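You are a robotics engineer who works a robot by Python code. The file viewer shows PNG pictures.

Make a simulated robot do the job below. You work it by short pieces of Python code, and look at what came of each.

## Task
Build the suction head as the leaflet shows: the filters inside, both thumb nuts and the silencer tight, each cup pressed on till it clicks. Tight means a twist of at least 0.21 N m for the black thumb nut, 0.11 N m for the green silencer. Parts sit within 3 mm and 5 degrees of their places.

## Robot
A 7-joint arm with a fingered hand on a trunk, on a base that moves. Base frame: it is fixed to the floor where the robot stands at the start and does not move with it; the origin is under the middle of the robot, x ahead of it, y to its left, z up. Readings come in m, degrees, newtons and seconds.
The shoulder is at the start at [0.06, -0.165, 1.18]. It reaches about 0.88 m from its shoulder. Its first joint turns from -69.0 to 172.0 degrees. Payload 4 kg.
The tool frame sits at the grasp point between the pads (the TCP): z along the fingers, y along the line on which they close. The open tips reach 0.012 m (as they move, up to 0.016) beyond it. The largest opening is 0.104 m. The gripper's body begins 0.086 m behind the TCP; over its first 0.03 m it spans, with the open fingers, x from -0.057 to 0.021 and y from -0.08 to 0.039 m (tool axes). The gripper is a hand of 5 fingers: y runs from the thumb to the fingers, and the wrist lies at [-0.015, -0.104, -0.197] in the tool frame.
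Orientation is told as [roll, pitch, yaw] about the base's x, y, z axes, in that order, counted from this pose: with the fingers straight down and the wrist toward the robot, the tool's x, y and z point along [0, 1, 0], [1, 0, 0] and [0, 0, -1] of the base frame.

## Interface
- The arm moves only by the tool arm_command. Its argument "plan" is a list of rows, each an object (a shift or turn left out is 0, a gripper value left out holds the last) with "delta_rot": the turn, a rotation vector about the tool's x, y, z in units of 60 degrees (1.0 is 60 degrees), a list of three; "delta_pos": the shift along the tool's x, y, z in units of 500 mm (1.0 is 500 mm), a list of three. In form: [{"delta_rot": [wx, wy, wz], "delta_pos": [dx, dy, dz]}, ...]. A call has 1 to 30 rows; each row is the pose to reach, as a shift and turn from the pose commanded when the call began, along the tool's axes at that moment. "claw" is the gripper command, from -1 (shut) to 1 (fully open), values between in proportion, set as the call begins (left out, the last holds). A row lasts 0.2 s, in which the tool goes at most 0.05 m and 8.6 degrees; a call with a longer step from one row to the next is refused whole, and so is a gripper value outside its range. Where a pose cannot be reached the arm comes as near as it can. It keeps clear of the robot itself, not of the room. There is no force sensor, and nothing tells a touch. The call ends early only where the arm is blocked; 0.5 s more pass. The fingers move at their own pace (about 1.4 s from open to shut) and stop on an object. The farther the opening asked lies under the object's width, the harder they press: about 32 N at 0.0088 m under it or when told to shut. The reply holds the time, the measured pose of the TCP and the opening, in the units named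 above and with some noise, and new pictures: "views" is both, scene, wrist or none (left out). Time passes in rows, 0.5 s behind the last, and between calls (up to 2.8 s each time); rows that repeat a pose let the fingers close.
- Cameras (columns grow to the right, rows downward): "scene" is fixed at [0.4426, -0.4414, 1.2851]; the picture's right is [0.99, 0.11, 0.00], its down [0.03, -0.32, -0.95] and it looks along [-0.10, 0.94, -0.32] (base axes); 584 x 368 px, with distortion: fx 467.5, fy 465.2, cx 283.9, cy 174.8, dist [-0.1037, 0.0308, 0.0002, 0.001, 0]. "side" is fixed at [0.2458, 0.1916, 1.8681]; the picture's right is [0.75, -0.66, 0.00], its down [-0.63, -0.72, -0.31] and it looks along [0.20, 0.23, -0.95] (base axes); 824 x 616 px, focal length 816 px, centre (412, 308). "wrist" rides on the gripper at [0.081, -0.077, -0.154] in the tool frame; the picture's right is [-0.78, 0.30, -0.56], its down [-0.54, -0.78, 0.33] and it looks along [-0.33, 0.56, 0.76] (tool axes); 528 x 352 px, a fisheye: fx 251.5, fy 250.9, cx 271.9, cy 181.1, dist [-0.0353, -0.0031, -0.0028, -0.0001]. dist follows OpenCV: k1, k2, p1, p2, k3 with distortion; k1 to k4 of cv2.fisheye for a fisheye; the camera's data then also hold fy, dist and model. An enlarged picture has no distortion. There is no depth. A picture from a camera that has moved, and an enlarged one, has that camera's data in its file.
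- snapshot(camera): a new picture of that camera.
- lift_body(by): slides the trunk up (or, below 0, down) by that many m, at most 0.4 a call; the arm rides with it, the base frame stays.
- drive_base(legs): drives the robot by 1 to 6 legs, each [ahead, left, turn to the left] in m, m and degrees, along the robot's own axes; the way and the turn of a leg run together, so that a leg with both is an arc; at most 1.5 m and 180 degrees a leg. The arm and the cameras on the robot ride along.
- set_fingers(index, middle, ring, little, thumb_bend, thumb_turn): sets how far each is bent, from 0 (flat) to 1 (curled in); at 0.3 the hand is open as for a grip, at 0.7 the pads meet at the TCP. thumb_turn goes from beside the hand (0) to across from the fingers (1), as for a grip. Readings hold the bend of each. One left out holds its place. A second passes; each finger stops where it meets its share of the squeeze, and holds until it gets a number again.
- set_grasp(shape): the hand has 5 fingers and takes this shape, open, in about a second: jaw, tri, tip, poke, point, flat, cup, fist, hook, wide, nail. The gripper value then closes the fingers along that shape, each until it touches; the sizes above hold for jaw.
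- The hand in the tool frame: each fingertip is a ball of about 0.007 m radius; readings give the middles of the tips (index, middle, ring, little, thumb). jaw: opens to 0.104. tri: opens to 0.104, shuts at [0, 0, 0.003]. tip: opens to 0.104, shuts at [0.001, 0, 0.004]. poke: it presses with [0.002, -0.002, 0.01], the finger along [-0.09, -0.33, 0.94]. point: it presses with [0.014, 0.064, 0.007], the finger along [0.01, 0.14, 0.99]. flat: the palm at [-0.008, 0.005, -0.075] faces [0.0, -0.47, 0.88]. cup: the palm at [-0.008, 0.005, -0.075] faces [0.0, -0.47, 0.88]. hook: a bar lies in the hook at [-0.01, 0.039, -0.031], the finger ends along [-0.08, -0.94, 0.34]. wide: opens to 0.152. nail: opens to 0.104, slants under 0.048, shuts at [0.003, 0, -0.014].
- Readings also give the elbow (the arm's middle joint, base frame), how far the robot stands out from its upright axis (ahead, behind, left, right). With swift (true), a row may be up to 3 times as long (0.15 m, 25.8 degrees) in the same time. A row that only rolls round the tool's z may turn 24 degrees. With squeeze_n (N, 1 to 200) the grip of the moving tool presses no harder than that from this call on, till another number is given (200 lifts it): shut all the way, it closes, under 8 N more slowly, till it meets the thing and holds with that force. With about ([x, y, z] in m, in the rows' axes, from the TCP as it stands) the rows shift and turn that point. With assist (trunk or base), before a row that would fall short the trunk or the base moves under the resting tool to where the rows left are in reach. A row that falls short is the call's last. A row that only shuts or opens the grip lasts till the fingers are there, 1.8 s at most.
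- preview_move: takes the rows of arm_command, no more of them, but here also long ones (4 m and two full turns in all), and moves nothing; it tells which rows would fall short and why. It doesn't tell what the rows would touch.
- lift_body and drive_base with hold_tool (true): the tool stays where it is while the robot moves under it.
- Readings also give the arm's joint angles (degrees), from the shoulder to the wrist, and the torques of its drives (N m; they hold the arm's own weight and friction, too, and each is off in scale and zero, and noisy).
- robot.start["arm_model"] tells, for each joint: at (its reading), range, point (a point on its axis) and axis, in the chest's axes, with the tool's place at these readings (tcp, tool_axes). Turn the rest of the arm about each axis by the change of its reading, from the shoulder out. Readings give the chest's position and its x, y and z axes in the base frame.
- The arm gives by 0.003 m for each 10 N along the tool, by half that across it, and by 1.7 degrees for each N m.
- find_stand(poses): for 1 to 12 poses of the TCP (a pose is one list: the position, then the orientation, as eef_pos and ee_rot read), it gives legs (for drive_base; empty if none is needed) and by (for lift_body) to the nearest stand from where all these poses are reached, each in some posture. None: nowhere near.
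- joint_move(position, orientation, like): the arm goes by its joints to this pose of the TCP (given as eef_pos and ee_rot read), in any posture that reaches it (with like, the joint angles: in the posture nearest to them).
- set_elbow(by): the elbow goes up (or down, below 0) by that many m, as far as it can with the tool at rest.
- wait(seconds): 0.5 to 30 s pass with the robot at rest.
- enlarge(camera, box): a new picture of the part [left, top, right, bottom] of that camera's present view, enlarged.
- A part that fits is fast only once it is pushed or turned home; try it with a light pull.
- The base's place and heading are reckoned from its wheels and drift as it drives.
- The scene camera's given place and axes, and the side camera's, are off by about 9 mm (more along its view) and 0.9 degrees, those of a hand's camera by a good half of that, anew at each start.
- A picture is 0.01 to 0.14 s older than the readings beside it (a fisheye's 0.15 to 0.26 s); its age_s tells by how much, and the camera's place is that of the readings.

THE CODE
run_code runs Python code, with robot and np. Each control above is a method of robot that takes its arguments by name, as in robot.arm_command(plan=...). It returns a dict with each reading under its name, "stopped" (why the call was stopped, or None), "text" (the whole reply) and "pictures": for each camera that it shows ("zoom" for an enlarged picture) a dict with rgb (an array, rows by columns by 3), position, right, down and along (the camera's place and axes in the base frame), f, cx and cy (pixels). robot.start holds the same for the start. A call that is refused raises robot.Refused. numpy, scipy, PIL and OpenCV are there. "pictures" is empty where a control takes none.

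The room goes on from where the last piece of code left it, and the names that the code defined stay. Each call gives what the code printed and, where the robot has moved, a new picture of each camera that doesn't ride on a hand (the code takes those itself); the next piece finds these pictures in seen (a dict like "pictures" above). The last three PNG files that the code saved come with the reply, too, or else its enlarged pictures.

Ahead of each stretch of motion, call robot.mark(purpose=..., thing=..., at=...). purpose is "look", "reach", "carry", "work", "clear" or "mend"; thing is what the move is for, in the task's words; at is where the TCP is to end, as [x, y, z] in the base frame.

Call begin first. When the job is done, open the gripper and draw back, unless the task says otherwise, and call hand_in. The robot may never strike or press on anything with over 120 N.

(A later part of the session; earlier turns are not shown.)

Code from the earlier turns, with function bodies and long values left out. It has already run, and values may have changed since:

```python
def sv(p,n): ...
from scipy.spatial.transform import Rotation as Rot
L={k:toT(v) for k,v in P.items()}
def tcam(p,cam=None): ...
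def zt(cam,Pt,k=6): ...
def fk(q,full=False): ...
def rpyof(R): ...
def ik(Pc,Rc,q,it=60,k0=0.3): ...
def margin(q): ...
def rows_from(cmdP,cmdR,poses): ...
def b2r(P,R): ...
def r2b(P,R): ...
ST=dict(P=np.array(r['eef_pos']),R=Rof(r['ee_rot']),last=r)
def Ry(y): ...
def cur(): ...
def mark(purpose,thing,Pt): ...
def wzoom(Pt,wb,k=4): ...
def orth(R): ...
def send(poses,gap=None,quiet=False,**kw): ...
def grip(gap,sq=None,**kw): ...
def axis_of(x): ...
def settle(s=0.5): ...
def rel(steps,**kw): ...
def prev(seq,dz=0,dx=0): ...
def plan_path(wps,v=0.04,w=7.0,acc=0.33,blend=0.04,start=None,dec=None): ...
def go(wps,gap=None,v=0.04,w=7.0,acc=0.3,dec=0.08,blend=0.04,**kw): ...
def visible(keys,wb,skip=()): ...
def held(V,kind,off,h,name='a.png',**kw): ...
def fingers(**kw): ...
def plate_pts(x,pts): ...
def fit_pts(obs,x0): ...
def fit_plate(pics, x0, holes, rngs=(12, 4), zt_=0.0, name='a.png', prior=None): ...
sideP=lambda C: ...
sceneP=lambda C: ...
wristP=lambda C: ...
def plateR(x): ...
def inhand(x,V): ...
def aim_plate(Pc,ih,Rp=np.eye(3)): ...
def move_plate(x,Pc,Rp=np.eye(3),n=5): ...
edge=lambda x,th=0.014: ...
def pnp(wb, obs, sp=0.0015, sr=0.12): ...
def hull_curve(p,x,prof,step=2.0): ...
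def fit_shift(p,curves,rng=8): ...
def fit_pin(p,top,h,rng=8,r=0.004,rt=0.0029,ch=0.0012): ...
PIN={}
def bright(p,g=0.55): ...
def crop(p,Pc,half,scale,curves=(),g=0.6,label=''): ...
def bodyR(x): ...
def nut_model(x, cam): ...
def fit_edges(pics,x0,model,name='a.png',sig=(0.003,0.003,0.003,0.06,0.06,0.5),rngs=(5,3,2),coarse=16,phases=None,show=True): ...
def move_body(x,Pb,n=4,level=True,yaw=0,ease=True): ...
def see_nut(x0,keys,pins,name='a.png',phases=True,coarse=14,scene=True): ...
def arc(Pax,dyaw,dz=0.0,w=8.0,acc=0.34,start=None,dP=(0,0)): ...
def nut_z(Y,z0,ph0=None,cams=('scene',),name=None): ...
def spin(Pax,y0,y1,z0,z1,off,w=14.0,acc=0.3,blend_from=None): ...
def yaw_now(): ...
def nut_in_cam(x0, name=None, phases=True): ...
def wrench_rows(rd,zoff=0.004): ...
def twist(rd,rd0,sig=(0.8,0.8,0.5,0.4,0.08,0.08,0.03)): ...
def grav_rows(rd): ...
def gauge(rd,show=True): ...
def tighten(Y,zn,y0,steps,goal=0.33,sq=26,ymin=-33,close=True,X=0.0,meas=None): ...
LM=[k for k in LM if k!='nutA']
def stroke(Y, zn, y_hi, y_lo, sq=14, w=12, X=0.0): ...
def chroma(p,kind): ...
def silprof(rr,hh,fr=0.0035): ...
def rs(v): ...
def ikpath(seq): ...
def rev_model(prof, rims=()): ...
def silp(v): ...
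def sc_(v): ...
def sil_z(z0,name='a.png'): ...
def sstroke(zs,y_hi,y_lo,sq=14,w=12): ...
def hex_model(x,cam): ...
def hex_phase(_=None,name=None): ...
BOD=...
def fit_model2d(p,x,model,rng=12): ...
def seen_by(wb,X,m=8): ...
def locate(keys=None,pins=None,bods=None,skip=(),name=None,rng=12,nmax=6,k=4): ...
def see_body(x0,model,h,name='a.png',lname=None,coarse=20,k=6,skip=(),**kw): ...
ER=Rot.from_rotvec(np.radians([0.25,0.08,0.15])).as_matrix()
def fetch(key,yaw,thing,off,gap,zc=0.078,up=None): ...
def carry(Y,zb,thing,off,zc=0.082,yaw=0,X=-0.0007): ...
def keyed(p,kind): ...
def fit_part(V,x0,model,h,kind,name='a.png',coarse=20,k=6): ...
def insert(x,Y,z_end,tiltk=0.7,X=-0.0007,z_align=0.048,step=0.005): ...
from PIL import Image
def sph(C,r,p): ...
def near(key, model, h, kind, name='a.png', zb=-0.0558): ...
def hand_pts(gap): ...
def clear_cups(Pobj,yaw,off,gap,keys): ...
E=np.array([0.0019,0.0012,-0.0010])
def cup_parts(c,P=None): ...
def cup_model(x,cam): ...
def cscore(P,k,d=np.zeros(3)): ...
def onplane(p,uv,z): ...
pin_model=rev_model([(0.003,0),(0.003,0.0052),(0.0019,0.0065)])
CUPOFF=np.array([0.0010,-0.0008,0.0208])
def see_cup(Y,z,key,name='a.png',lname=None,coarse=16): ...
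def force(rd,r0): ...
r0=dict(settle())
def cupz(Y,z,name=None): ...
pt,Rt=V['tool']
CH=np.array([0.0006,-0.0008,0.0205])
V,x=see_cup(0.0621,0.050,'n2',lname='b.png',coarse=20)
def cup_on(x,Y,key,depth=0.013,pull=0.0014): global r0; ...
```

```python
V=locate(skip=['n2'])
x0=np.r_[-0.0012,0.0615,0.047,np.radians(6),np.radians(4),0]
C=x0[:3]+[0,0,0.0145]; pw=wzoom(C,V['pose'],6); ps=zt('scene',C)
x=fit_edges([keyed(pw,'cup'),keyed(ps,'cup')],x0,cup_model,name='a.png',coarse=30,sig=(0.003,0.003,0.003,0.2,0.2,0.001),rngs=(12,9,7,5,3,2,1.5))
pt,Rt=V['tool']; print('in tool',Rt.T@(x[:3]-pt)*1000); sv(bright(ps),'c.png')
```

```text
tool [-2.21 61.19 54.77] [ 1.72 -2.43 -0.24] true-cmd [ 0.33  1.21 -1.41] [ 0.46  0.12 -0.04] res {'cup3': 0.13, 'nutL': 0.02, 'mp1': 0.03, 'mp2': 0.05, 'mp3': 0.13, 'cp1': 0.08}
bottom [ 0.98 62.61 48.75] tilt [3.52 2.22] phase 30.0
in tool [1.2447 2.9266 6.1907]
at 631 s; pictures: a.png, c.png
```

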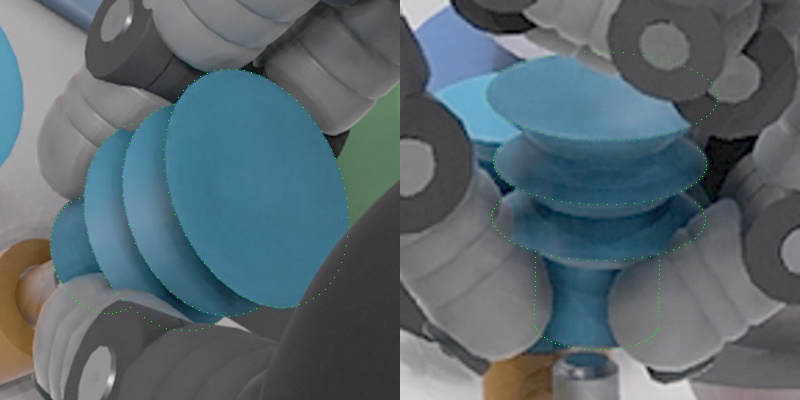

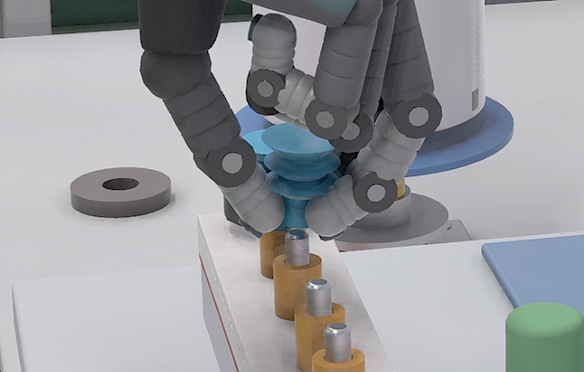

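```python
c,R=cur(); mark('mend','cup',c-[0,0,0.01]); rh=dict(ST['last'])
r=insert(x,0.0618,0.0385,tiltk=0.85,z_align=0.0475); force(r,rh); settle()
V=locate(skip=['n2']); x0=np.r_[-0.0007,0.0618,0.039,0,0,0]; C=x0[:3]+[0,0,0.0145]; pw=wzoom(C,V['pose'],6); ps=zt('scene',C)
x=fit_edges([keyed(pw,'cup'),keyed(ps,'cup')],x0,cup_model,name='a.png',coarse=24,sig=(0.003,0.003,0.003,0.2,0.2,0.001),rngs=(9,7,5,3,2,1.5)); sv(bright(ps),'c.png')
```

```text
t632.8 cmd [-4.5 59.6 45.9] [-1.7 -4.4 -0. ] meas-cmd [-2.2 -0.   6.7] [ 0.38 -0.2  -0.09] gap 0.0083 q [67.4, 51.0, -110.3, 137.2, 9.8, -83.5, 100.5] chest z 1.3327
    cam-derived - cmd [-1.6  0.7  3.8] [ 0.62  0.01 -0.01]
t632.8 F [ 1.2 -0.9 -8.8] M [ 0.02 -0.1  -0.03] dtau [-2.69  0.62 -2.44 -2.02  0.68 -0.15 -0.05] gap 0.0083 tips [[9.6, 8.1, 2.0], [-9.7, 4.2, 0.4], [2.0, 4.1, -2.0]]
 drop cup3 9.82
 drop mp1 1.88
tool [-1.39 61.03 50.19] [-1.1  -3.67 -0.3 ] true-cmd [3.07 1.47 4.26] [ 0.64  0.78 -0.25] res {'nutL': 0.07, 'mp2': 0.16, 'mp3': 0.08, 'cp1': 0.21}
bottom [-5.48 62.36 47.16] tilt [-2.42  3.63] phase 0.0
at 635 s; pictures: scene, side, a.png, c.png
```

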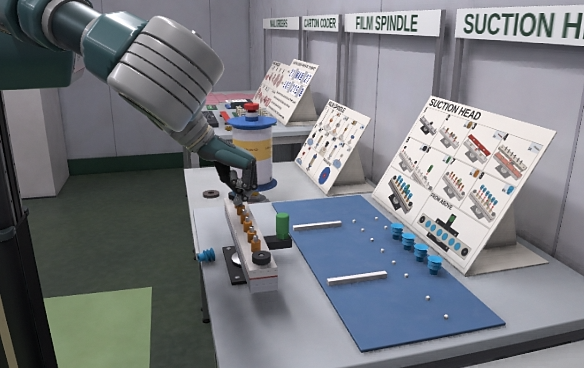

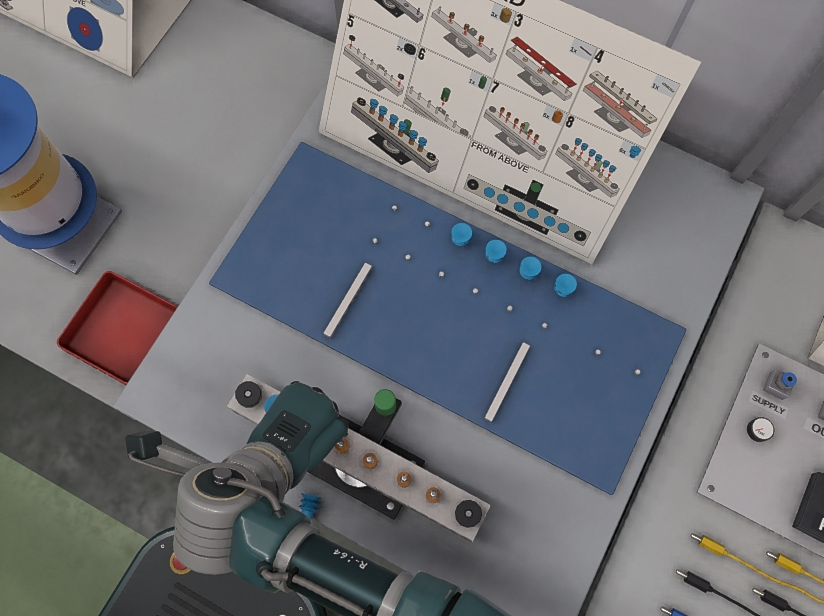

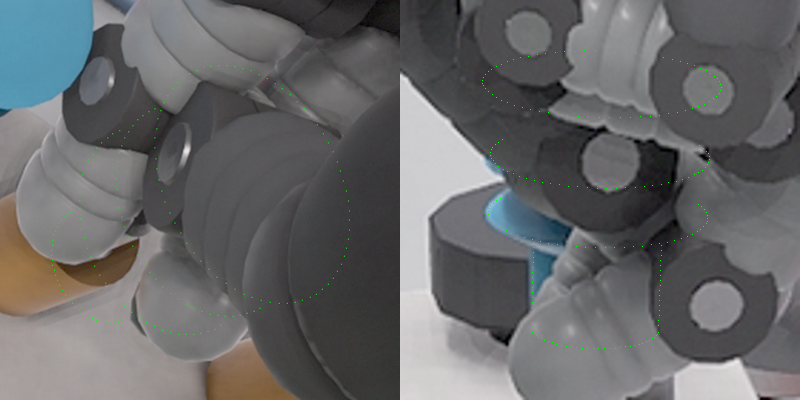

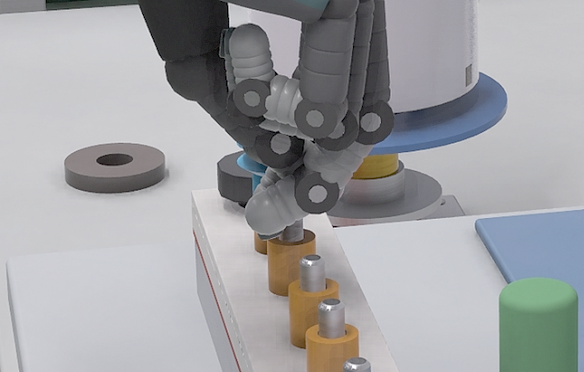

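```python
ps=tcam(robot.snapshot(camera='side')['pictures']['side'],'side')
X=onplane(ps,(310,505),-0.050); print(X)
sv(zt('scene',X,6),'a.png'); sv(zt('side',X,5),'b.png')
w=robot.snapshot(camera='wrist')['pictures']['wrist']; Image.fromarray(w['rgb']).resize((1056,704),Image.LANCZOS).save('c.png')
print(ST['last']['text'])
```

```text
[-0.0727  0.0276 -0.05  ]
time: 633.4
eef_pos: [0.2637, 0.3848, 0.9589]
ee_rot: [-1.4, -4.7, 20.0]
finger_gap: 0.0049
shape: tri
bend: [0.71, 0.72, 1.0, 1.0, 0.77, 1.0]
fingertips: [[0.0093, 0.0046, 0.0015], [-0.0099, 0.0021, -0.001], [-0.0252, -0.0041, -0.0656], [-0.0372, -0.0061, -0.0706], [0.0007, 0.0075, -0.0047]]
joint angles: [67.0, 50.8, -110.4, 136.7, 9.4, -83.3, 100.7]
joint torques: [8.05, 2.97, 2.52, 2.61, -0.09, 0.16, -0.06]
elbow: [0.2596, 0.0476, 1.2379]
trunk travel left (down, up): [-0.827, 0.083]
robot x, y, heading: [-0.1327, 0.3468, 19.7]
stands out: [0.432, 0.24, 0.24, 0.492]
chest position: [-0.1311, 0.3456, 1.3319]
chest axes: [[0.9398, 0.3418, -0.0014], [-0.3418, 0.9398, 0.0026], [0.0022, -0.0019, 1.0]]
at 635 s; pictures: a.png, b.png, c.png
```

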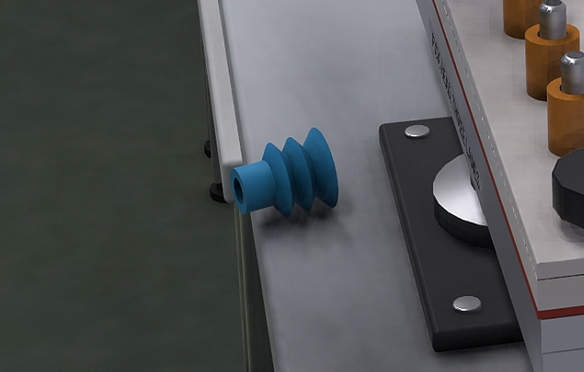

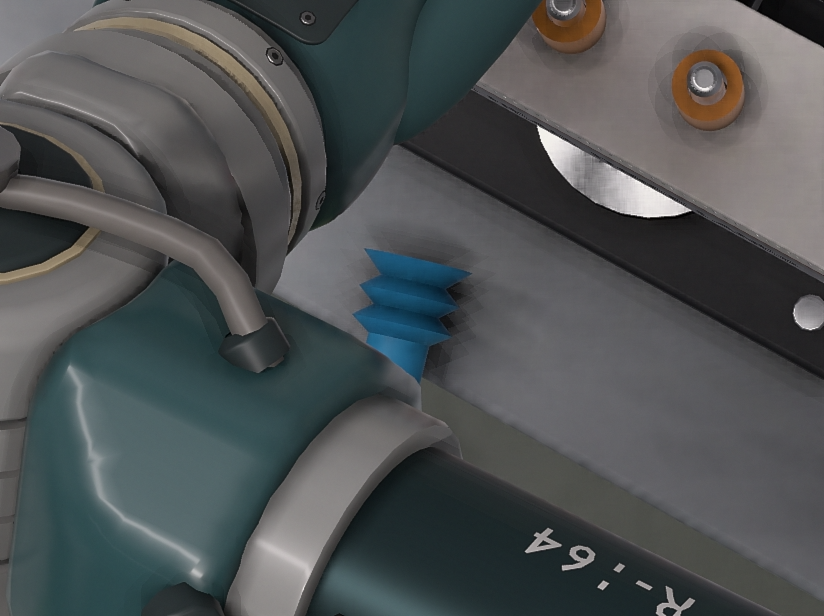

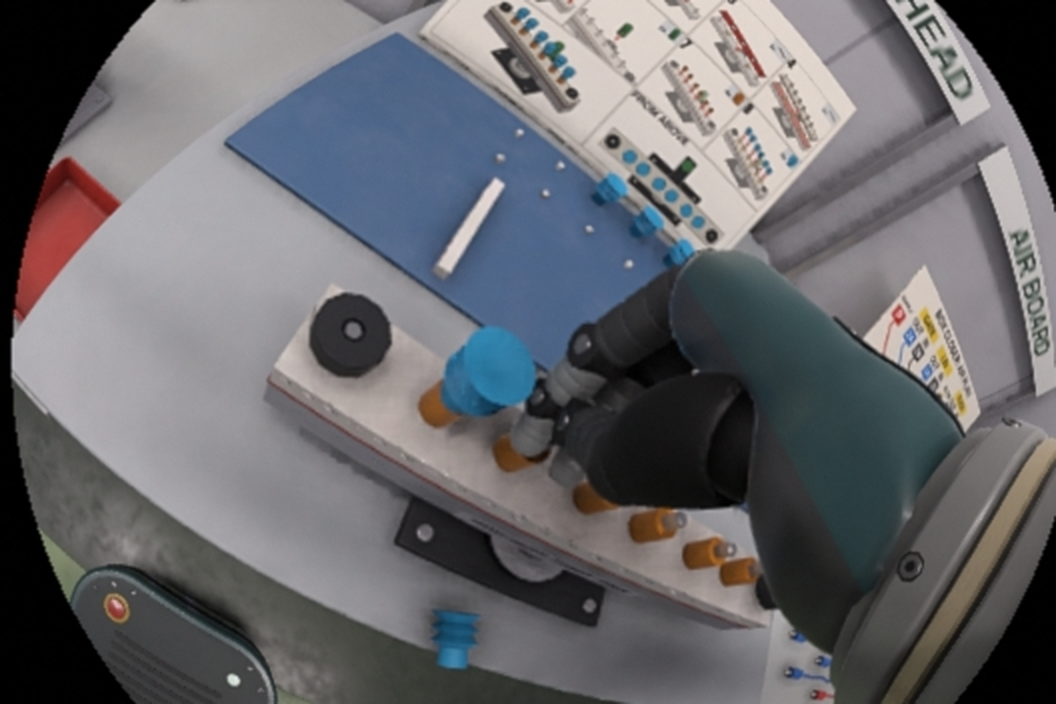

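```python
PROF=np.array([(7.25,0),(7.25,10.2),(12.45,13.65),(8.2,17.15),(12.4,20.65),(8.2,24.2),(13.47,29.2)])/1000
def cup_any(x,cam):
    c=bodyR(x).T@(cam-x[:3]); P=[];T=[]
    an=np.radians(np.arange(0,360,5)); e=np.stack([np.cos(an),np.sin(an),0*an],1); t=np.stack([-e[:,1],e[:,0],0*an],1)
    for i in (0,2,4,6): P.append(e*PROF[i,0]+[0,0,PROF[i,1]]); T.append(t)
    rho=np.hypot(*c[:2]); a0=np.arctan2(c[1],c[0])
    for (r0_,z0),(r1,z1) in zip(PROF[:-1],PROF[1:]):
        s=(r1-r0_)/(z1-z0); q=(r0_+s*(c[2]-z0))/rho
        if abs(q)<1:
            for sg in (1,-1):
                a=a0+sg*np.arccos(q); u=np.array([np.cos(a),np.sin(a),0]); A_=u*r0_+[0,0,z0]; B_=u*r1+[0,0,z1]; n=int(np.linalg.norm(B_-A_)/0.0007); f=np.linspace(0.15,0.85,n)[:,None]
                P.append(A_+(B_-A_)*f); T.append(np.tile((B_-A_)/np.linalg.norm(B_-A_),(n,1)))
    P=np.vstack(P);T=np.vstack(T); d=c-P; d/=np.linalg.norm(d,axis=1,keepdims=True); hid=np.zeros(len(P),bool)
    for s in np.arange(0.0005,0.04,0.0004):
        Q=P+d*s; hid|=(Q[:,2]>0.0001)&(Q[:,2]<0.0291)&(np.hypot(Q[:,0],Q[:,1])<np.interp(Q[:,2],PROF[:,1],PROF[:,0])-0.0001)
    return P[~hid],T[~hid]
def axis2x(B,a):
    a=np.array(a,float); a/=np.linalg.norm(a); v=np.cross([0,0,1.],a); v=v/np.linalg.norm(v)*np.arccos(a[2]); return np.r_[B,v[:2],0]
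V=locate(skip=['n2'],keys=[],pins=[],bods=['nutL','mp1','mp2','mp3','cp1','c1'],name='b.png')
a=np.array([np.cos(np.radians(17)),np.sin(np.radians(17)),0.05]); Cc=np.array([-0.0715,0.028,-0.049]); x0=axis2x(Cc-a*0.017,a)
pp=[zt('scene',Cc,6),zt('side',Cc,6),wzoom(Cc,V['pose'],6)]
xl=fit_edges([keyed(p,'cup') for p in pp],x0,cup_any,name='a.png',coarse=30,sig=(0.004,0.004,0.004,0.2,0.2,0.001),rngs=(10,7,5,3,2,1.5))
al=bodyR(xl)[:,2]; print('axis',al,'az',np.degrees(np.arctan2(al[1],al[0])),'el',np.degrees(np.arcsin(al[2])),'mid',(xl[:3]+al*0.019)*1000,'lip',(xl[:3]+al*0.0292)*1000)
```

```text
tool [-4.45 60.83 44.6 ] [-1.28 -4.21 -0.11] true-cmd [ 0.02  1.27 -1.33] [ 0.45  0.23 -0.07] res {'nutL': 0.05, 'mp1': 0.03, 'mp2': 0.11, 'mp3': 0.12, 'cp1': 0.02, 'c1': 0.04}
bottom [-89.77  22.65 -49.26] tilt [-22.4  84.5] phase 30.0
axis [0.9656 0.256  0.0451] az 14.848410081913395 el 2.5825723182779963 mid [-71.4207  27.5138 -48.4003] lip [-61.5713  30.125  -47.9407]
at 635 s; pictures: b.png, a.png
```

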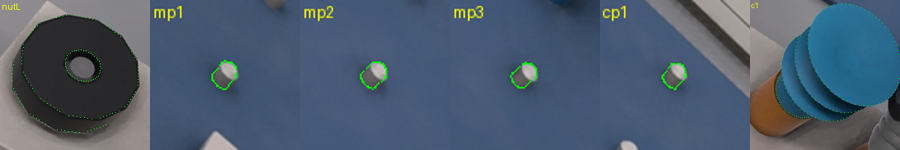

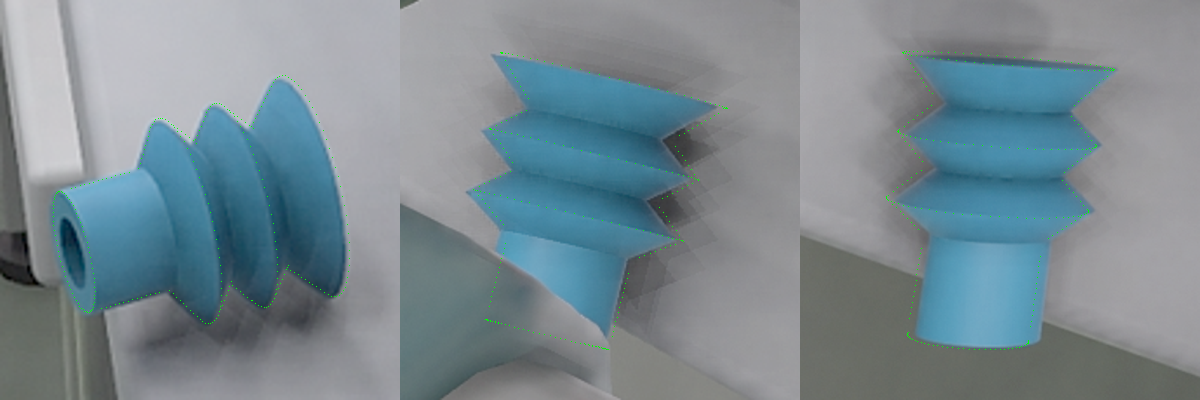

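```python
def hand_model(gap):
    h=gap/2+7; S=[]
    def cap(a,ra,b,rb,n=5):
        for f in np.linspace(0,1,n): S.append(np.r_[np.array(a)*(1-f)+np.array(b)*f,ra*(1-f)+rb*f])
    for x_,dx in ((9.4,2),(-8.4,-0.5)):
        t=np.array([x_,h,4.]); d=t+[dx,14.5,-10.6]; p=t+[2*dx,25,-36.5]; m=np.array([x_+2*dx,28,-76.])
        cap(t,7.6,d,7.6); cap(d,7.6,p,8.5); cap(p,8.5,m,10.5); cap(m,10.5,[x_-2,-30,-115],14)
    t=np.array([0.5,-h-1,3.]); cap(t,7.6,t+[0,-7.5,-17.7],8); cap(t+[0,-7.5,-17.7],8,t+[0,-19,-50],12); cap(t+[0,-19,-50],12,[0,-50,-110],22)
    for x_,z_ in ((-26,-30),(-43,-37)):
        cap([x_,-5,z_-3],7.5,[x_,22,z_],8); cap([x_,22,z_],8,[x_-3,24,-78],10); cap([x_-3,24,-78],10,[x_+5,-35,-115],14)
    cap([-15,-50,-125],34,[-15,-104,-197],52); cap([81,-77,-154],20,[90,-92,-175],22,3); cap([90,-92,-175],10,[20,-104,-197],10)
    return np.array(S)/1000
def world_dist(P,caps=(0,)):
    def box(lo,hi): return np.linalg.norm(np.maximum(np.maximum(np.array(lo)-P,P-np.array(hi)),0),axis=1)
    def cyl(X,Y,r_,z0,z1): return np.hypot(np.maximum(np.hypot(P[:,0]-X,P[:,1]-Y)-r_,0),np.maximum(np.maximum(z0-P[:,2],P[:,2]-z1),0))
    D=dict(bar=box([-0.0225,-0.16,-0.025],[0.0225,0.16,0.017]),plate=box([-0.046,-0.06,-0.07],[0.046,0.06,-0.055]),table=box([-0.088,-0.5,-0.1],[0.5,0.5,-0.0618]),sil=cyl(0.068,0,0.0125,-0.02,0.0345),nutL=cyl(0,0.142,0.017,0,0.032),nutR=cyl(0,-0.142,0.017,0,0.032))
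    for i,Y in enumerate((0.098,0.062,0.018,-0.018,-0.062,-0.098)):
        D['n%d'%(i+1)]=np.minimum(cyl(-0.0007,Y,0.004,0,0.045),cyl(-0.0007,Y,0.0081,0,0.035))
        if i in caps: D['n%d'%(i+1)]=np.minimum(D['n%d'%(i+1)],cyl(-0.0007,Y,0.0135,0.045,0.0643))
    return D
def clearance(poses,gap,caps=(0,),true=False):
    S=hand_model(gap); out={}
    for j,(p,R) in enumerate(poses):
        P=(p if true else p+E)+S[:,:3]@(R if true else ER@R).T
        for k,d in world_dist(P,caps).items():
            m=(d-S[:,3]); i=m.argmin()
            if k not in out or m[i]*1000<out[k][0]: out[k]=(round(float(m[i]*1000),1),j,np.round(S[i,:3]*1000).astype(int).tolist())
    return {k:v for k,v in out.items() if v[0]<15}
ah=np.array([al[0],al[1],0]); ah/=np.linalg.norm(ah); up=np.array([0,0,1.])
def lying_grasp(alpha,zc=0.0207,dz=-0.0008):
    al_=np.radians(alpha); z=-(np.cos(al_)*up+np.sin(al_)*ah); xx=np.cos(al_)*ah-np.sin(al_)*up; R=np.stack([xx,np.cross(z,xx),z],1)
    return xl[:3]+al*zc+[0,0,dz]-R@[0.0005,-0.001,0.0036],R
for alpha in (0,5,10):
    p,R=lying_grasp(alpha); print(alpha,np.round(p*1000,1),np.round(rpyof(R),1),clearance([(p,R)],38,true=True))
    c0,R0_=cur(); pg,Rg=p-E,ER.T@R
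    wps=[(c0+[0,0,0.046],R0_),(np.array([pg[0]-0.006,pg[1]-0.002,0.07]),Rg),(pg,Rg)]
    print('  ',prev(wps)[:200]); print('  ',clearance(plan_path(wps,0.04,7.0,0.3,[0.02,0.04],dec=0.08)[3:],38))
```

```text
0 [-70.   26.9 -45.5] [  0.    0.  -75.2] {'bar': (13.0, 0, [13, 51, -32]), 'plate': (2.3, 0, [9, 26, 4]), 'table': (4.7, 0, [9, 26, 4])}
   every row is in reach
   {'bar': (13.0, 16, [13, 51, -32]), 'plate': (2.3, 16, [9, 26, 4]), 'table': (4.7, 16, [9, 26, 4])}
5 [-69.7  26.9 -45.5] [ -5.    0.  -75.2] {'bar': (10.0, 0, [13, 51, -32]), 'plate': (2.0, 0, [9, 26, 4]), 'table': (3.9, 0, [9, 26, 4])}
   would fall short: row 2 (row 2: joint 6, 7 at its end (1 is at the shoulder); short by 0.006 m and 5.0 degrees; another posture of the arm reaches the last pose; with assist the robot looks for a plac
   {'bar': (10.0, 16, [13, 51, -32]), 'plate': (2.0, 16, [9, 26, 4]), 'table': (3.9, 16, [9, 26, 4])}
10 [-69.4  27.  -45.5] [-10.    0.  -75.2] {'bar': (4.6, 0, [13, 34, -65]), 'plate': (1.6, 0, [10, 30, 1]), 'table': (3.1, 0, [9, 26, 4]), 'n1': (14.5, 0, [81, -77, -154])}
   every row is in reach
   {'bar': (4.6, 16, [13, 34, -65]), 'plate': (1.6, 16, [10, 30, 1]), 'table': (3.1, 16, [9, 26, 4]), 'n1': (14.5, 16, [81, -77, -154])}
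at 635 s; pictures: scene, side
```

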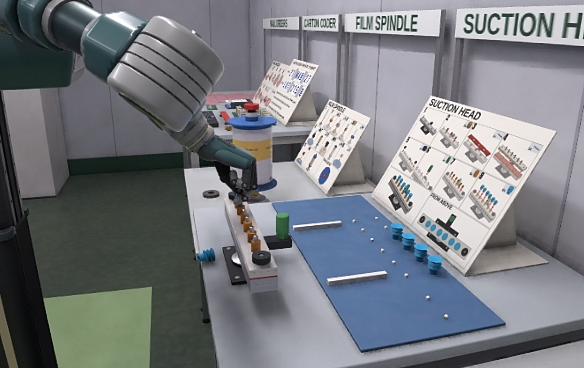

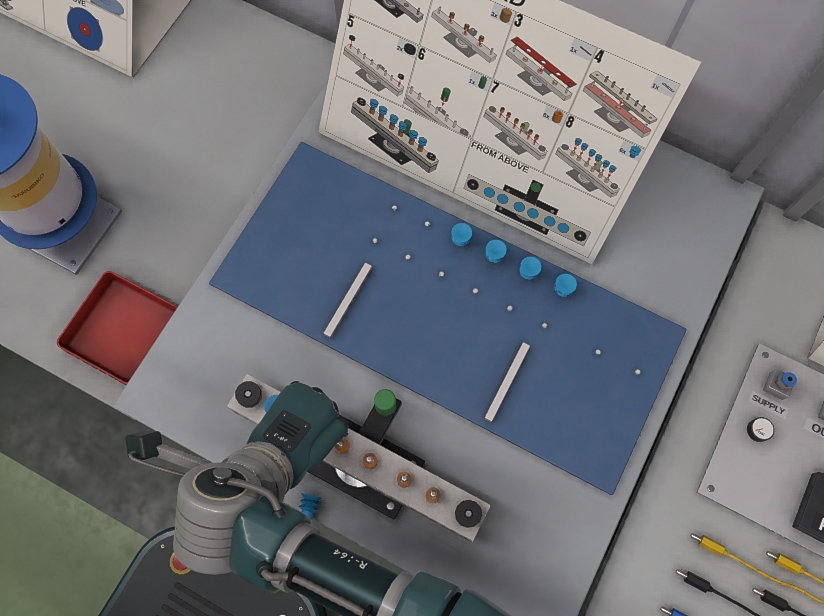

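```python
p,R=lying_grasp(8); pg,Rg=p-E,ER.T@R
print(prev([(pg+[0,0,0.06],Rg),(pg,Rg)]))
print(robot.preview_move(plan=rows_from(ST['P'],ST['R'],[b2r(pg,Rg)]))['text'])
```

```text
every row is in reach
every row is in reach
fingertips at the last pose, as now bent (base frame): [[0.219, 0.336, 0.865], [0.203, 0.329, 0.871], [0.197, 0.328, 0.933], [0.187, 0.321, 0.94], [0.224, 0.319, 0.872]]
at 635 s; pictures: scene, side
```

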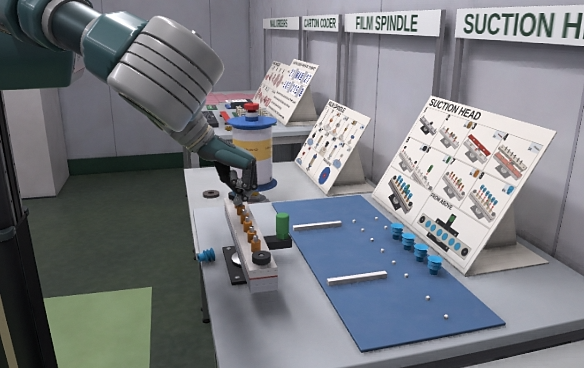

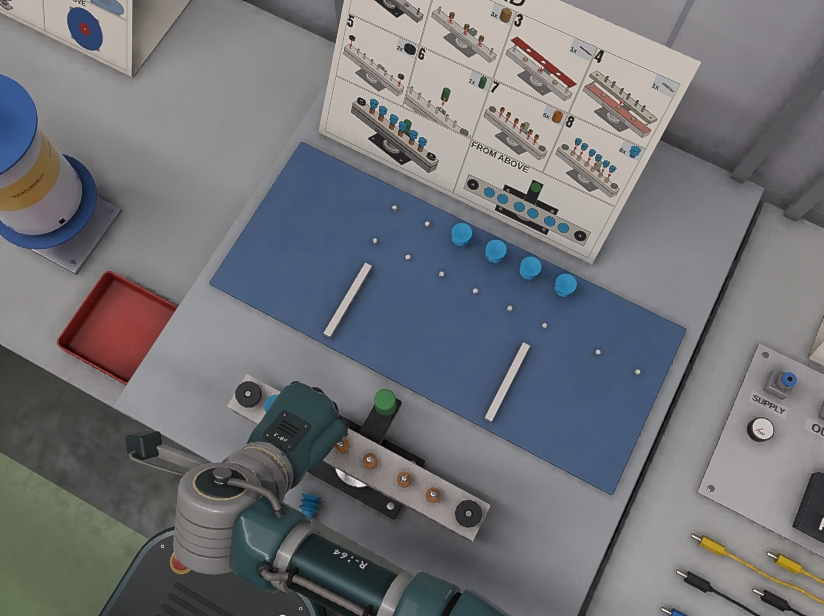

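```python
def follow(seq,q=None,dz=0,dx=0,dy=0,k0=0.3,show=True):
    rd=ST['last']; C=orth(np.array(rd['chest axes']).T); q=np.radians(rd['joint angles']) if q is None else q; out=[]
    for p,y in seq:
        P_,R_=b2r(np.array(p,float)-[dx,dy,dz],Ry(y)); q,e=ik(C.T@(P_-rd['chest position']),C.T@R_,q,40,k0=k0)
        pp=fk(q,True)[3]; eb=r2b(C@pp[3]+rd['chest position'],np.eye(3))[0]+[dx,dy,dz]; wb_=r2b(C@pp[6]+rd['chest position'],np.eye(3))[0]+[dx,dy,dz]
        out.append((q.copy(),e,margin(q),eb,wb_))
        if show: print(np.round(np.array(p)*1000),np.round(np.degrees(q)),'err',round(e*1000,1),'margin',round(margin(q)),'elbow',np.round(eb,2),'wrist',np.round(wb_,2))
    return out
def place_pose(Rg,pg,psi,Y,zb,X=-0.0007,xb=None):
    xb=xl if xb is None else xb; a=bodyR(xb)[:,2]; at=Rg.T@a; bt=Rg.T@(xb[:3]-pg)
    e2=np.array([0,0,1.])-at*at[2]; e2/=np.linalg.norm(e2); h=np.array([np.cos(np.radians(psi)),np.sin(np.radians(psi)),0])
    R=np.stack([up,h,np.cross(up,h)],1)@np.stack([at,e2,np.cross(at,e2)],1).T
    return np.array([X,Y,zb])-R@bt,R
p,R=lying_grasp(8); c0,R0_=cur()
wps=[(c0+[0,0,0.046],R0_),(np.array([p[0]-0.006,p[1]-0.002,0.07]),R),(p,R)]
o=follow(plan_path(wps,0.04,7.0,0.3,[0.02,0.04],dec=0.08)[::2]+[(p,R)]); qg=o[-1][0]
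for psi in (-40,-20,0,20,40):
    pp_,Rp=place_pose(R,p,psi,-0.098,0.050); pe,_=place_pose(R,p,psi,-0.098,0.038)
    wp2=[(p+[-0.008,0,0.09],R),(pp_+[-0.04,0.02,0.02],Rp),(pp_+[0,0,0.012],Rp),(pe,Rp)]
    path=plan_path(wp2,0.04,7.0,0.3,[0.03,0.02,0.008],start=(p,R),dec=0.08); o=follow(path,qg,show=False)
    print(psi,'min margin',round(min(a[2] for a in o)),'maxerr',round(max(a[1] for a in o)*1000,1),'end q',np.round(np.degrees(o[-1][0])),'elbow',np.round(o[-1][3],2),'wrist',np.round(o[-1][4],2),clearance(path[4:],20,true=True))
```

```text
[-4. 60. 57.] [ 53.  53. -93. 138.   9. -86.  90.] err 0.0 margin 6 elbow [-0.16 -0.27  0.29] wrist [-0.09  0.05  0.2 ]
[-14.  55.  88.] [ 53.  53. -89. 142.  13. -94.  91.] err 0.0 margin 2 elbow [-0.15 -0.26  0.29] wrist [-0.1   0.05  0.24]
[-21.  51.  87.] [  63.   47.  -99.  141.   20. -105.  109.] err 0.0 margin 3 elbow [-0.11 -0.24  0.3 ] wrist [-0.1   0.07  0.24]
[-33.  46.  83.] [  79.   39. -114.  139.   35. -108.  134.] err 0.0 margin 5 elbow [-0.06 -0.2   0.36] wrist [-0.1   0.08  0.23]
[-46.  39.  79.] [  84.   33. -119.  137.   48. -109.  151.] err 0.0 margin 6 elbow [-0.04 -0.18  0.38] wrist [-0.1   0.09  0.23]
[-58.  34.  72.] [  84.   31. -118.  134.   58. -109.  163.] err 0.0 margin 6 elbow [-0.03 -0.17  0.38] wrist [-0.1   0.09  0.23]
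[-66.  29.  63.] [  83.   31. -117.  130.   67. -109.  172.] err 0.2 margin 0 elbow [-0.03 -0.16  0.37] wrist [-0.09  0.1   0.22]
[-73.  26.  20.] [  71.   33. -112.  124.   61. -112.  172.] err 1.0 margin 0 elbow [-0.05 -0.17  0.31] wrist [-0.08  0.1   0.17]
[-71.  27. -23.] [  60.   33. -107.  118.   51. -113.  167.] err 0.0 margin 2 elbow [-0.08 -0.18  0.27] wrist [-0.08  0.1   0.13]
[-70.  27. -42.] [  55.   33. -104.  115.   46. -113.  164.] err 0.0 margin 2 elbow [-0.09 -0.18  0.25] wrist [-0.08  0.1   0.11]
[-70.  27. -45.] [  55.   33. -104.  115.   45. -113.  163.] err 0.0 margin 2 elbow [-0.09 -0.18  0.24] wrist [-0.08  0.1   0.11]
-40 min margin 0 maxerr 320.9 end q [-15.  -5. -16. 105. -90. -91. 172.] elbow [-0.4   0.03  0.09] wrist [-0.08  0.06  0.07] {'bar': (8.1, 19, [-43, -5, -40]), 'n5': (9.2, 19, [0, -26, -15]), 'n6': (7.2, 19, [-8, 17, 4])}
-20 min margin 0 maxerr 202.2 end q [-26.   2. -14. 115. -86. -71. 172.] elbow [-0.46 -0.01  0.11] wrist [-0.12  0.02  0.07] {'nutR': (13.2, 17, [-9, 21, 1]), 'n5': (9.8, 17, [0, -24, -10]), 'n6': (7.2, 17, [-8, 17, 4])}
0 min margin 0 maxerr 142.6 end q [-36.  -1.  -1. 120. -86. -37. 172.] elbow [-0.52  0.    0.13] wrist [-0.16 -0.03  0.07] {'nutR': (11.2, 17, [-9, 24, -1]), 'n5': (12.3, 17, [0, -20, -1]), 'n6': (7.2, 17, [-8, 17, 4])}
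20 min margin 0 maxerr 108.6 end q [-38.  -6.  16. 121.  -1.  -1.  89.] elbow [-0.52  0.03  0.14] wrist [-0.17 -0.09  0.07] {'bar': (7.9, 17, [-43, 22, -37]), 'nutR': (6.1, 17, [-26, 22, -30]), 'n5': (14.1, 17, [0, -18, 3]), 'n6': (7.2, 17, [-8, 17, 4])}
40 min margin 0 maxerr 46.8 end q [-43.  25.  10. 116.  29.   7.  81.] elbow [-0.52 -0.15  0.18] wrist [-0.17 -0.14  0.07] {'bar': (-1.6, 17, [-43, 22, -37]), 'nutR': (-2.7, 16, [-43, 22, -37]), 'n6': (7.2, 17, [-8, 17, 4])}
at 635 s; pictures: none, as the robot has not moved
```

```python
def Rz(a): return Rot.from_euler('z',a,degrees=True).as_matrix()
def tipR(head,tilt):
    # hand tipped about its closing axis; head = heading of the index side when vertical
    h=np.array([np.cos(np.radians(head)),np.sin(np.radians(head)),0]); t=np.radians(tilt); z=np.sin(t)*h-np.cos(t)*up; xx=np.cos(t)*h+np.sin(t)*up; return np.stack([xx,np.cross(z,xx),z],1)
p,R=lying_grasp(8); c0,R0_=cur()
print(np.round(tipR(14.85,-8)-R,3).max())
pre=[(c0+[0,0,0.046],R0_),(np.array([p[0]-0.004,p[1]-0.002,0.06]),R),(p,R),(p+[-0.006,0,0.085],R)]
for psi in (10,20,26):
  for mid in ((45,35),(60,40),(75,45)):
    pp_,Rp=place_pose(R,p,psi,-0.098,0.050); pe,_=place_pose(R,p,psi,-0.098,0.038)
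    wp2=[(np.array([-0.04,-0.03,0.10]),tipR(*mid)),(pp_+[-0.005,0,0.03],Rp),(pe,Rp)]
    path=plan_path([pre[-1]]+wp2,0.04,7.0,0.3,[0.03,0.04,0.01],start=(p,R),dec=0.08); o=follow(path,qg,show=False)
    print(psi,mid,'rows',len(path),'min margin',round(min(a[2] for a in o)),'maxerr',round(max(a[1] for a in o)*1000,1),'end q',np.round(np.degrees(o[-1][0])),'elbow',np.round(o[-1][3],2),clearance(path[4:],20,true=True))
    print('    ',prev(pre+wp2)[:330])
```

```text
0.0
10 (45, 35) rows 24 min margin 0 maxerr 72.0 end q [-34. -21.  19. 121. -21.  -0.  99.] elbow [-0.49  0.11  0.15] {'bar': (13.5, 19, [-43, 22, -37]), 'nutR': (11.0, 19, [-9, 24, -1]), 'n5': (13.1, 19, [0, -18, 3]), 'n6': (7.2, 19, [-8, 17, 4])}
     would fall short: row 5, 6, 7 (row 5: joint 4 at its end (1 is at the shoulder); short by 0.047 m and 28.0 degrees; another posture of the arm reaches the last pose; with assist the robot looks for a place from which the rows are in reach)
10 (60, 40) rows 26 min margin 0 maxerr 65.8 end q [-34. -21.  19. 121. -21.  -0.  99.] elbow [-0.49  0.11  0.15] {'bar': (13.5, 21, [-43, 22, -37]), 'nutR': (11.0, 21, [-9, 24, -1]), 'n5': (13.1, 21, [0, -18, 3]), 'n6': (7.2, 21, [-8, 17, 4])}
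     would fall short: row 5, 6 (row 5: joint 4 at its end (1 is at the shoulder); short by 0.054 m and 40.0 degrees; another posture of the arm reaches the last pose; with assist the robot looks for a place from which the rows are in reach)
10 (75, 45) rows 30 min margin 0 maxerr 88.2 end q [-34. -21.  19. 121. -21.  -0.  99.] elbow [-0.49  0.11  0.15] {'bar': (13.5, 25, [-43, 22, -37]), 'nutR': (11.0, 25, [-9, 24, -1]), 'n5': (13.1, 25, [0, -18, 3]), 'n6': (7.2, 25, [-8, 17, 4])}
     would fall short: row 5, 6, 7 (row 5: joint 4 at its end (1 is at the shoulder); short by 0.058 m and 51.0 degrees; another posture of the arm reaches the last pose; with assist the robot looks for a place from which the rows are in reach)
20 (45, 35) rows 23 min margin 0 maxerr 72.2 end q [-38.  -6.  16. 121.   1.  -1.  88.] elbow [-0.52  0.03  0.14] {'bar': (7.9, 18, [-43, 22, -37]), 'nutR': (6.1, 18, [-26, 22, -30]), 'n5': (14.1, 18, [0, -18, 3]), 'n6': (7.2, 18, [-8, 17, 4])}
     would fall short: row 5, 6, 7 (row 5: joint 4 at its end (1 is at the shoulder); short by 0.047 m and 28.0 degrees; another posture of the arm reaches the last pose; with assist the robot looks for a place from which the rows are in reach)
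20 (60, 40) rows 25 min margin 0 maxerr 65.8 end q [-38.  -6.  16. 121.   2.  -1.  87.] elbow [-0.52  0.03  0.14] {'bar': (7.9, 20, [-43, 22, -37]), 'nutR': (6.1, 20, [-26, 22, -30]), 'n5': (14.1, 20, [0, -18, 3]), 'n6': (7.2, 20, [-8, 17, 4])}
     would fall short: row 5, 6, 7 (row 5: joint 4 at its end (1 is at the shoulder); short by 0.054 m and 40.0 degrees; another posture of the arm reaches the last pose; with assist the robot looks for a place from which the rows are in reach)
20 (75, 45) rows 28 min margin 0 maxerr 130.0 end q [-38.  -6.  16. 121.  -0.  -1.  89.] elbow [-0.52  0.03  0.14] {'bar': (7.9, 23, [-43, 22, -37]), 'nutR': (6.1, 23, [-26, 22, -30]), 'n5': (14.1, 23, [0, -18, 3]), 'n6': (7.2, 23, [-8, 17, 4])}
     would fall short: row 5, 6, 7 (row 5: joint 4 at its end (1 is at the shoulder); short by 0.058 m and 51.0 degrees; another posture of the arm reaches the last pose; with assist the robot looks for a place from which the rows are in reach)
26 (45, 35) rows 23 min margin 0 maxerr 71.6 end q [-40.   3.  15. 120.  17.  -0.  78.] elbow [-0.53 -0.03  0.15] {'bar': (4.2, 18, [-43, 22, -37]), 'nutR': (2.5, 18, [-26, 22, -30]), 'n6': (7.2, 18, [-8, 17, 4])}
     would fall short: row 5, 6, 7 (row 5: joint 4 at its end (1 is at the shoulder); short by 0.047 m and 28.0 degrees; another posture of the arm reaches the last pose; with assist the robot looks for a place from which the rows are in reach)
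26 (60, 40) rows 25 min margin 0 maxerr 65.3 end q [-40.   3.  15. 120.  15.  -0.  80.] elbow [-0.53 -0.03  0.15] {'bar': (4.2, 20, [-43, 22, -37]), 'nutR': (2.5, 20, [-26, 22, -30]), 'n6': (7.2, 20, [-8, 17, 4])}
     would fall short: row 5, 6, 7 (row 5: joint 4 at its end (1 is at the shoulder); short by 0.054 m and 40.0 degrees; another posture of the arm reaches the last pose; with assist the robot looks for a place from which the rows are in reach)
26 (75, 45) rows 28 min margin 0 maxerr 168.3 end q [-40.   3.  15. 120.   9.  -0.  86.] elbow [-0.53 -0.03  0.15] {'bar': (4.2, 23, [-43, 22, -37]), 'nutR': (2.5, 23, [-26, 22, -30]), 'n6': (7.2, 23, [-8, 17, 4])}
     would fall short: row 5, 6, 7 (row 5: joint 4 at its end (1 is at the shoulder); short by 0.058 m and 51.0 degrees; another posture of the arm reaches the last pose; with assist the robot looks for a place from which the rows are in reach)
at 635 s; pictures: scene, side
```

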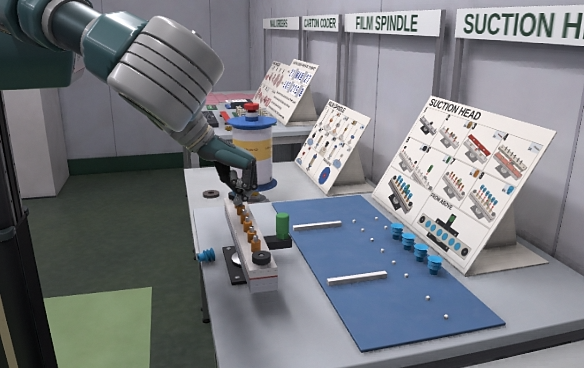

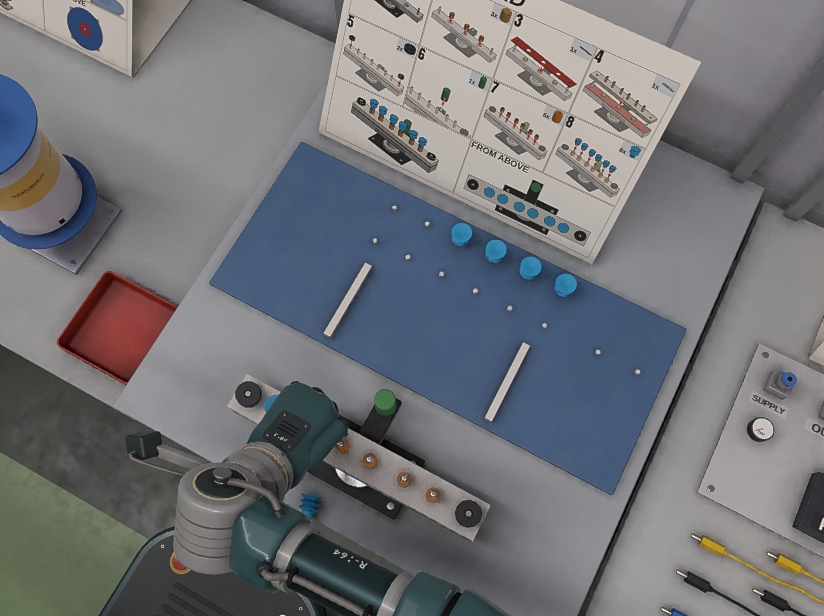

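```python
import itertools,time
res=[]
t0=time.time()
for psi in (15,22):
  pp_,Rp=place_pose(R,p,psi,-0.098,0.050); pe,_=place_pose(R,p,psi,-0.098,0.038)
  for M1,o1,M2 in itertools.product([(0.08,-0.03,0.11),(0.13,-0.06,0.11)],[(30,15),(50,25),(50,45)],[(0.08,-0.10,0.115),(0.13,-0.10,0.115)]):
    wp2=[(p+[-0.006,0,0.14],tipR(20,-5)),(np.array(M1),tipR(*o1)),(np.array(M2),tipR(psi+15,76)),(pp_+[0.0,0,0.04],Rp),(pe,Rp)]
    path=plan_path(wp2,0.045,8.0,0.3,[0.04,0.04,0.04,0.02],start=(p,R),dec=0.08); o=follow(path,qg,show=False)
    res.append((round(max(a[1] for a in o[6:])*1000,1),round(min(a[2] for a in o[8:])),psi,M1,o1,M2,len(path),max(np.abs(np.degrees(b[0]-a[0])).max() for a,b in zip(o[:-1],o[1:])).round(),wp2))
res.sort(key=lambda a:(a[0],-a[1]))
for a in res[:10]: print(a[:8],'|',prev(pre[:3]+a[8])[:200])
print(time.time()-t0)
```

```text
(np.float64(0.0), 15, 22, (0.13, -0.06, 0.11), (30, 15), (0.13, -0.1, 0.115), 24, np.float64(21.0)) | every row is in reach
(np.float64(0.0), 15, 22, (0.13, -0.06, 0.11), (50, 25), (0.08, -0.1, 0.115), 23, np.float64(25.0)) | would fall short: row 6 (row 6: joint 7 at its end (1 is at the shoulder); short by 0.025 m and 21.0 degrees; another posture of the arm reaches the last pose; with assist the robot looks for a place 
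(np.float64(0.0), 15, 22, (0.13, -0.06, 0.11), (50, 25), (0.13, -0.1, 0.115), 24, np.float64(23.0)) | every row is in reach
(np.float64(0.0), 14, 22, (0.13, -0.06, 0.11), (30, 15), (0.08, -0.1, 0.115), 23, np.float64(23.0)) | every row is in reach
(np.float64(0.0), 12, 22, (0.08, -0.03, 0.11), (30, 15), (0.13, -0.1, 0.115), 23, np.float64(22.0)) | every row is in reach
(np.float64(0.0), 10, 15, (0.08, -0.03, 0.11), (30, 15), (0.13, -0.1, 0.115), 23, np.float64(23.0)) | every row is in reach
(np.float64(0.0), 10, 15, (0.13, -0.06, 0.11), (30, 15), (0.08, -0.1, 0.115), 23, np.float64(24.0)) | every row is in reach
(np.float64(0.0), 10, 15, (0.13, -0.06, 0.11), (30, 15), (0.13, -0.1, 0.115), 24, np.float64(22.0)) | every row is in reach
(np.float64(0.0), 10, 15, (0.13, -0.06, 0.11), (50, 25), (0.08, -0.1, 0.115), 23, np.float64(23.0)) | every row is in reach
(np.float64(0.0), 10, 15, (0.13, -0.06, 0.11), (50, 25), (0.13, -0.1, 0.115), 24, np.float64(21.0)) | every row is in reach
18.166882276535034
at 635 s; pictures: scene, side
```

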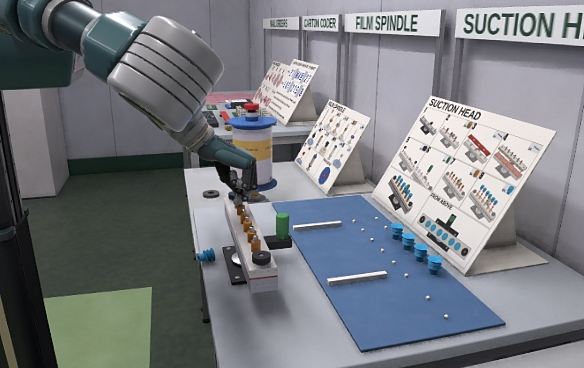

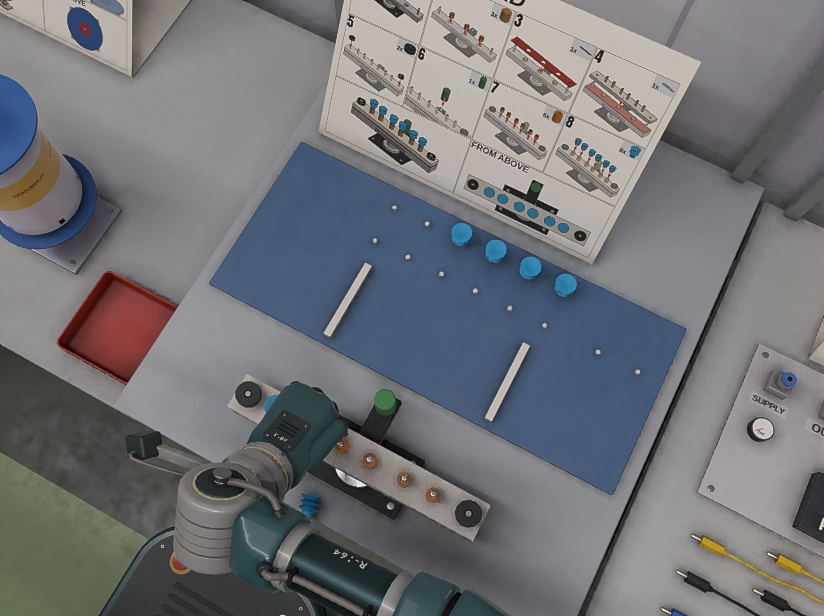

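```python
BEST=res[0]
for alpha in (8,):
  for yl in (0,8,14):
    p,R=lying_grasp(alpha); pg,Rg=p-E,ER.T@R; c0,R0_=cur()
    wps=[(c0+[0,0,0.044],R0_),(np.array([pg[0]-0.008,pg[1],0.062]),Rz(yl)@Rg),(pg,Rg)]
    path=plan_path(wps,0.035,7.0,0.3,[0.018,0.04],dec=0.06)
    print(alpha,yl,len(path),prev(path)[:200]); print('  ',clearance(path[2:],38)); o=follow(path,show=False); print('  ',[round(a[2]) for a in o])
p0=zt('scene',np.array([-0.0007,0.062,0.045]),6); sv(bright(p0),'a.png')
```

```text
8 0 21 every row is in reach
   {'bar': (6.8, 18, [13, 34, -65]), 'plate': (1.8, 18, [9, 26, 4]), 'table': (3.4, 18, [9, 26, 4])}
   [6, 4, 2, 2, 3, 4, 5, 6, 6, 5, 5, 3, 0, 0, 0, 2, 2, 2, 1, 1, 1]
8 8 20 every row is in reach
   {'bar': (6.8, 17, [13, 34, -65]), 'plate': (1.8, 17, [9, 26, 4]), 'table': (3.4, 17, [9, 26, 4])}
   [6, 4, 2, 2, 3, 4, 5, 6, 5, 5, 5, 4, 1, 2, 2, 2, 2, 1, 1, 1]
8 14 19 every row is in reach
   {'bar': (6.8, 16, [13, 34, -65]), 'plate': (1.8, 16, [9, 26, 4]), 'table': (3.4, 16, [9, 26, 4])}
   [6, 4, 2, 2, 3, 3, 4, 5, 5, 5, 5, 4, 3, 2, 2, 2, 1, 1, 1]
at 635 s; pictures: scene, side, a.png
```

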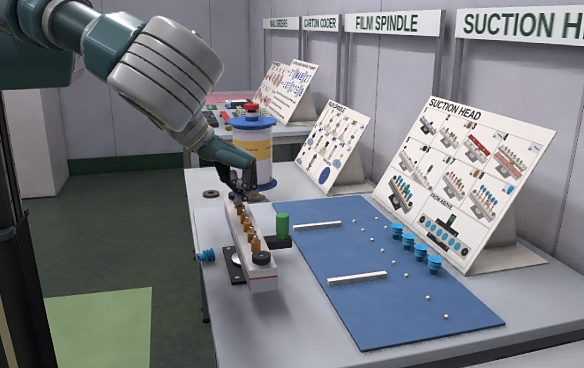

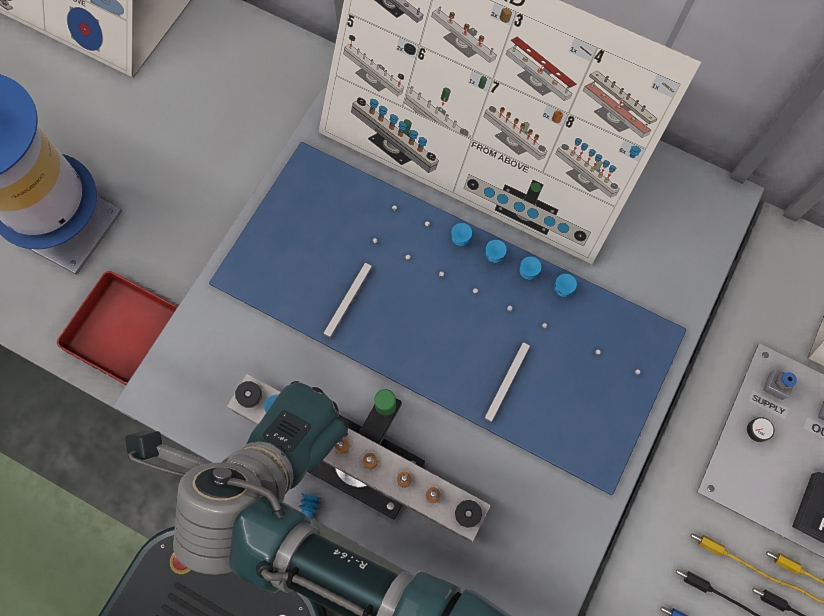

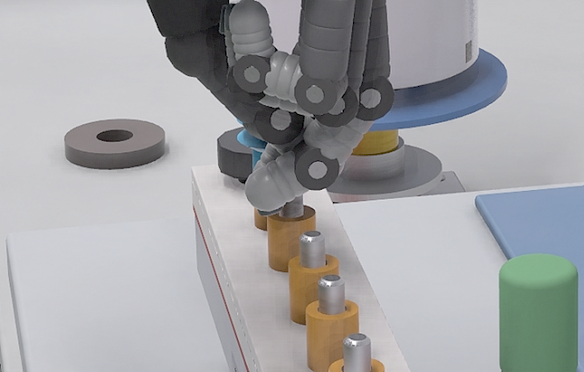

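```python
p,R=lying_grasp(8); pg,Rg=p-E,ER.T@R; c0,R0_=cur()
mark('mend','fallen cup',pg)
r=rel([[0,0,4],[0,0,10],[0,0,18]])
c1,_=cur(); ph=pg+[-0.002,0,0.024]
wps=[(c0+[0,0,0.044],R0_),(np.array([pg[0]-0.008,pg[1],0.062]),Rz(12)@Rg),(ph,Rg)]
print(prev(wps))
r=go(wps,gap=0.038,v=0.035,blend=[0.018,0.04],dec=0.06,squeeze_n=6); settle()
w=robot.snapshot(camera='wrist')['pictures']['wrist']; Image.fromarray(w['rgb']).resize((1056,704),Image.LANCZOS).save('b.png')
sv(zt('scene',xl[:3]+al*0.02+[0,0,0.01],5),'c.png')
```

```text
t636.3 cmd [-4.5 59.6 63.9] [-1.7 -4.4 -0. ] meas-cmd [-0.   1.1 -0.2] [ 0.28  0.   -0.2 ] gap 0.0 q [68.4, 51.3, -108.8, 138.7, 12.0, -84.8, 99.6] chest z 1.3314
    cam-derived - cmd [ 0.8  2.7 -2. ] [0.49 0.25 0.03]
every row is in reach
t640.3 cmd [-73.4  25.8 -20.5] [ -8.   -0.3 -75.3] meas-cmd [ 1.5  0.4 -0.3] [-0.02  0.08  0.18] gap 0.0375 q [67.2, 30.9, -115.2, 119.1, 55.8, -108.1, 171.6] chest z 1.3326
    cam-derived - cmd [ 1.7 -0.2 -2.5] [ 0.41 -0.2   0.33]
at 641 s; pictures: scene, side, b.png, c.png
```

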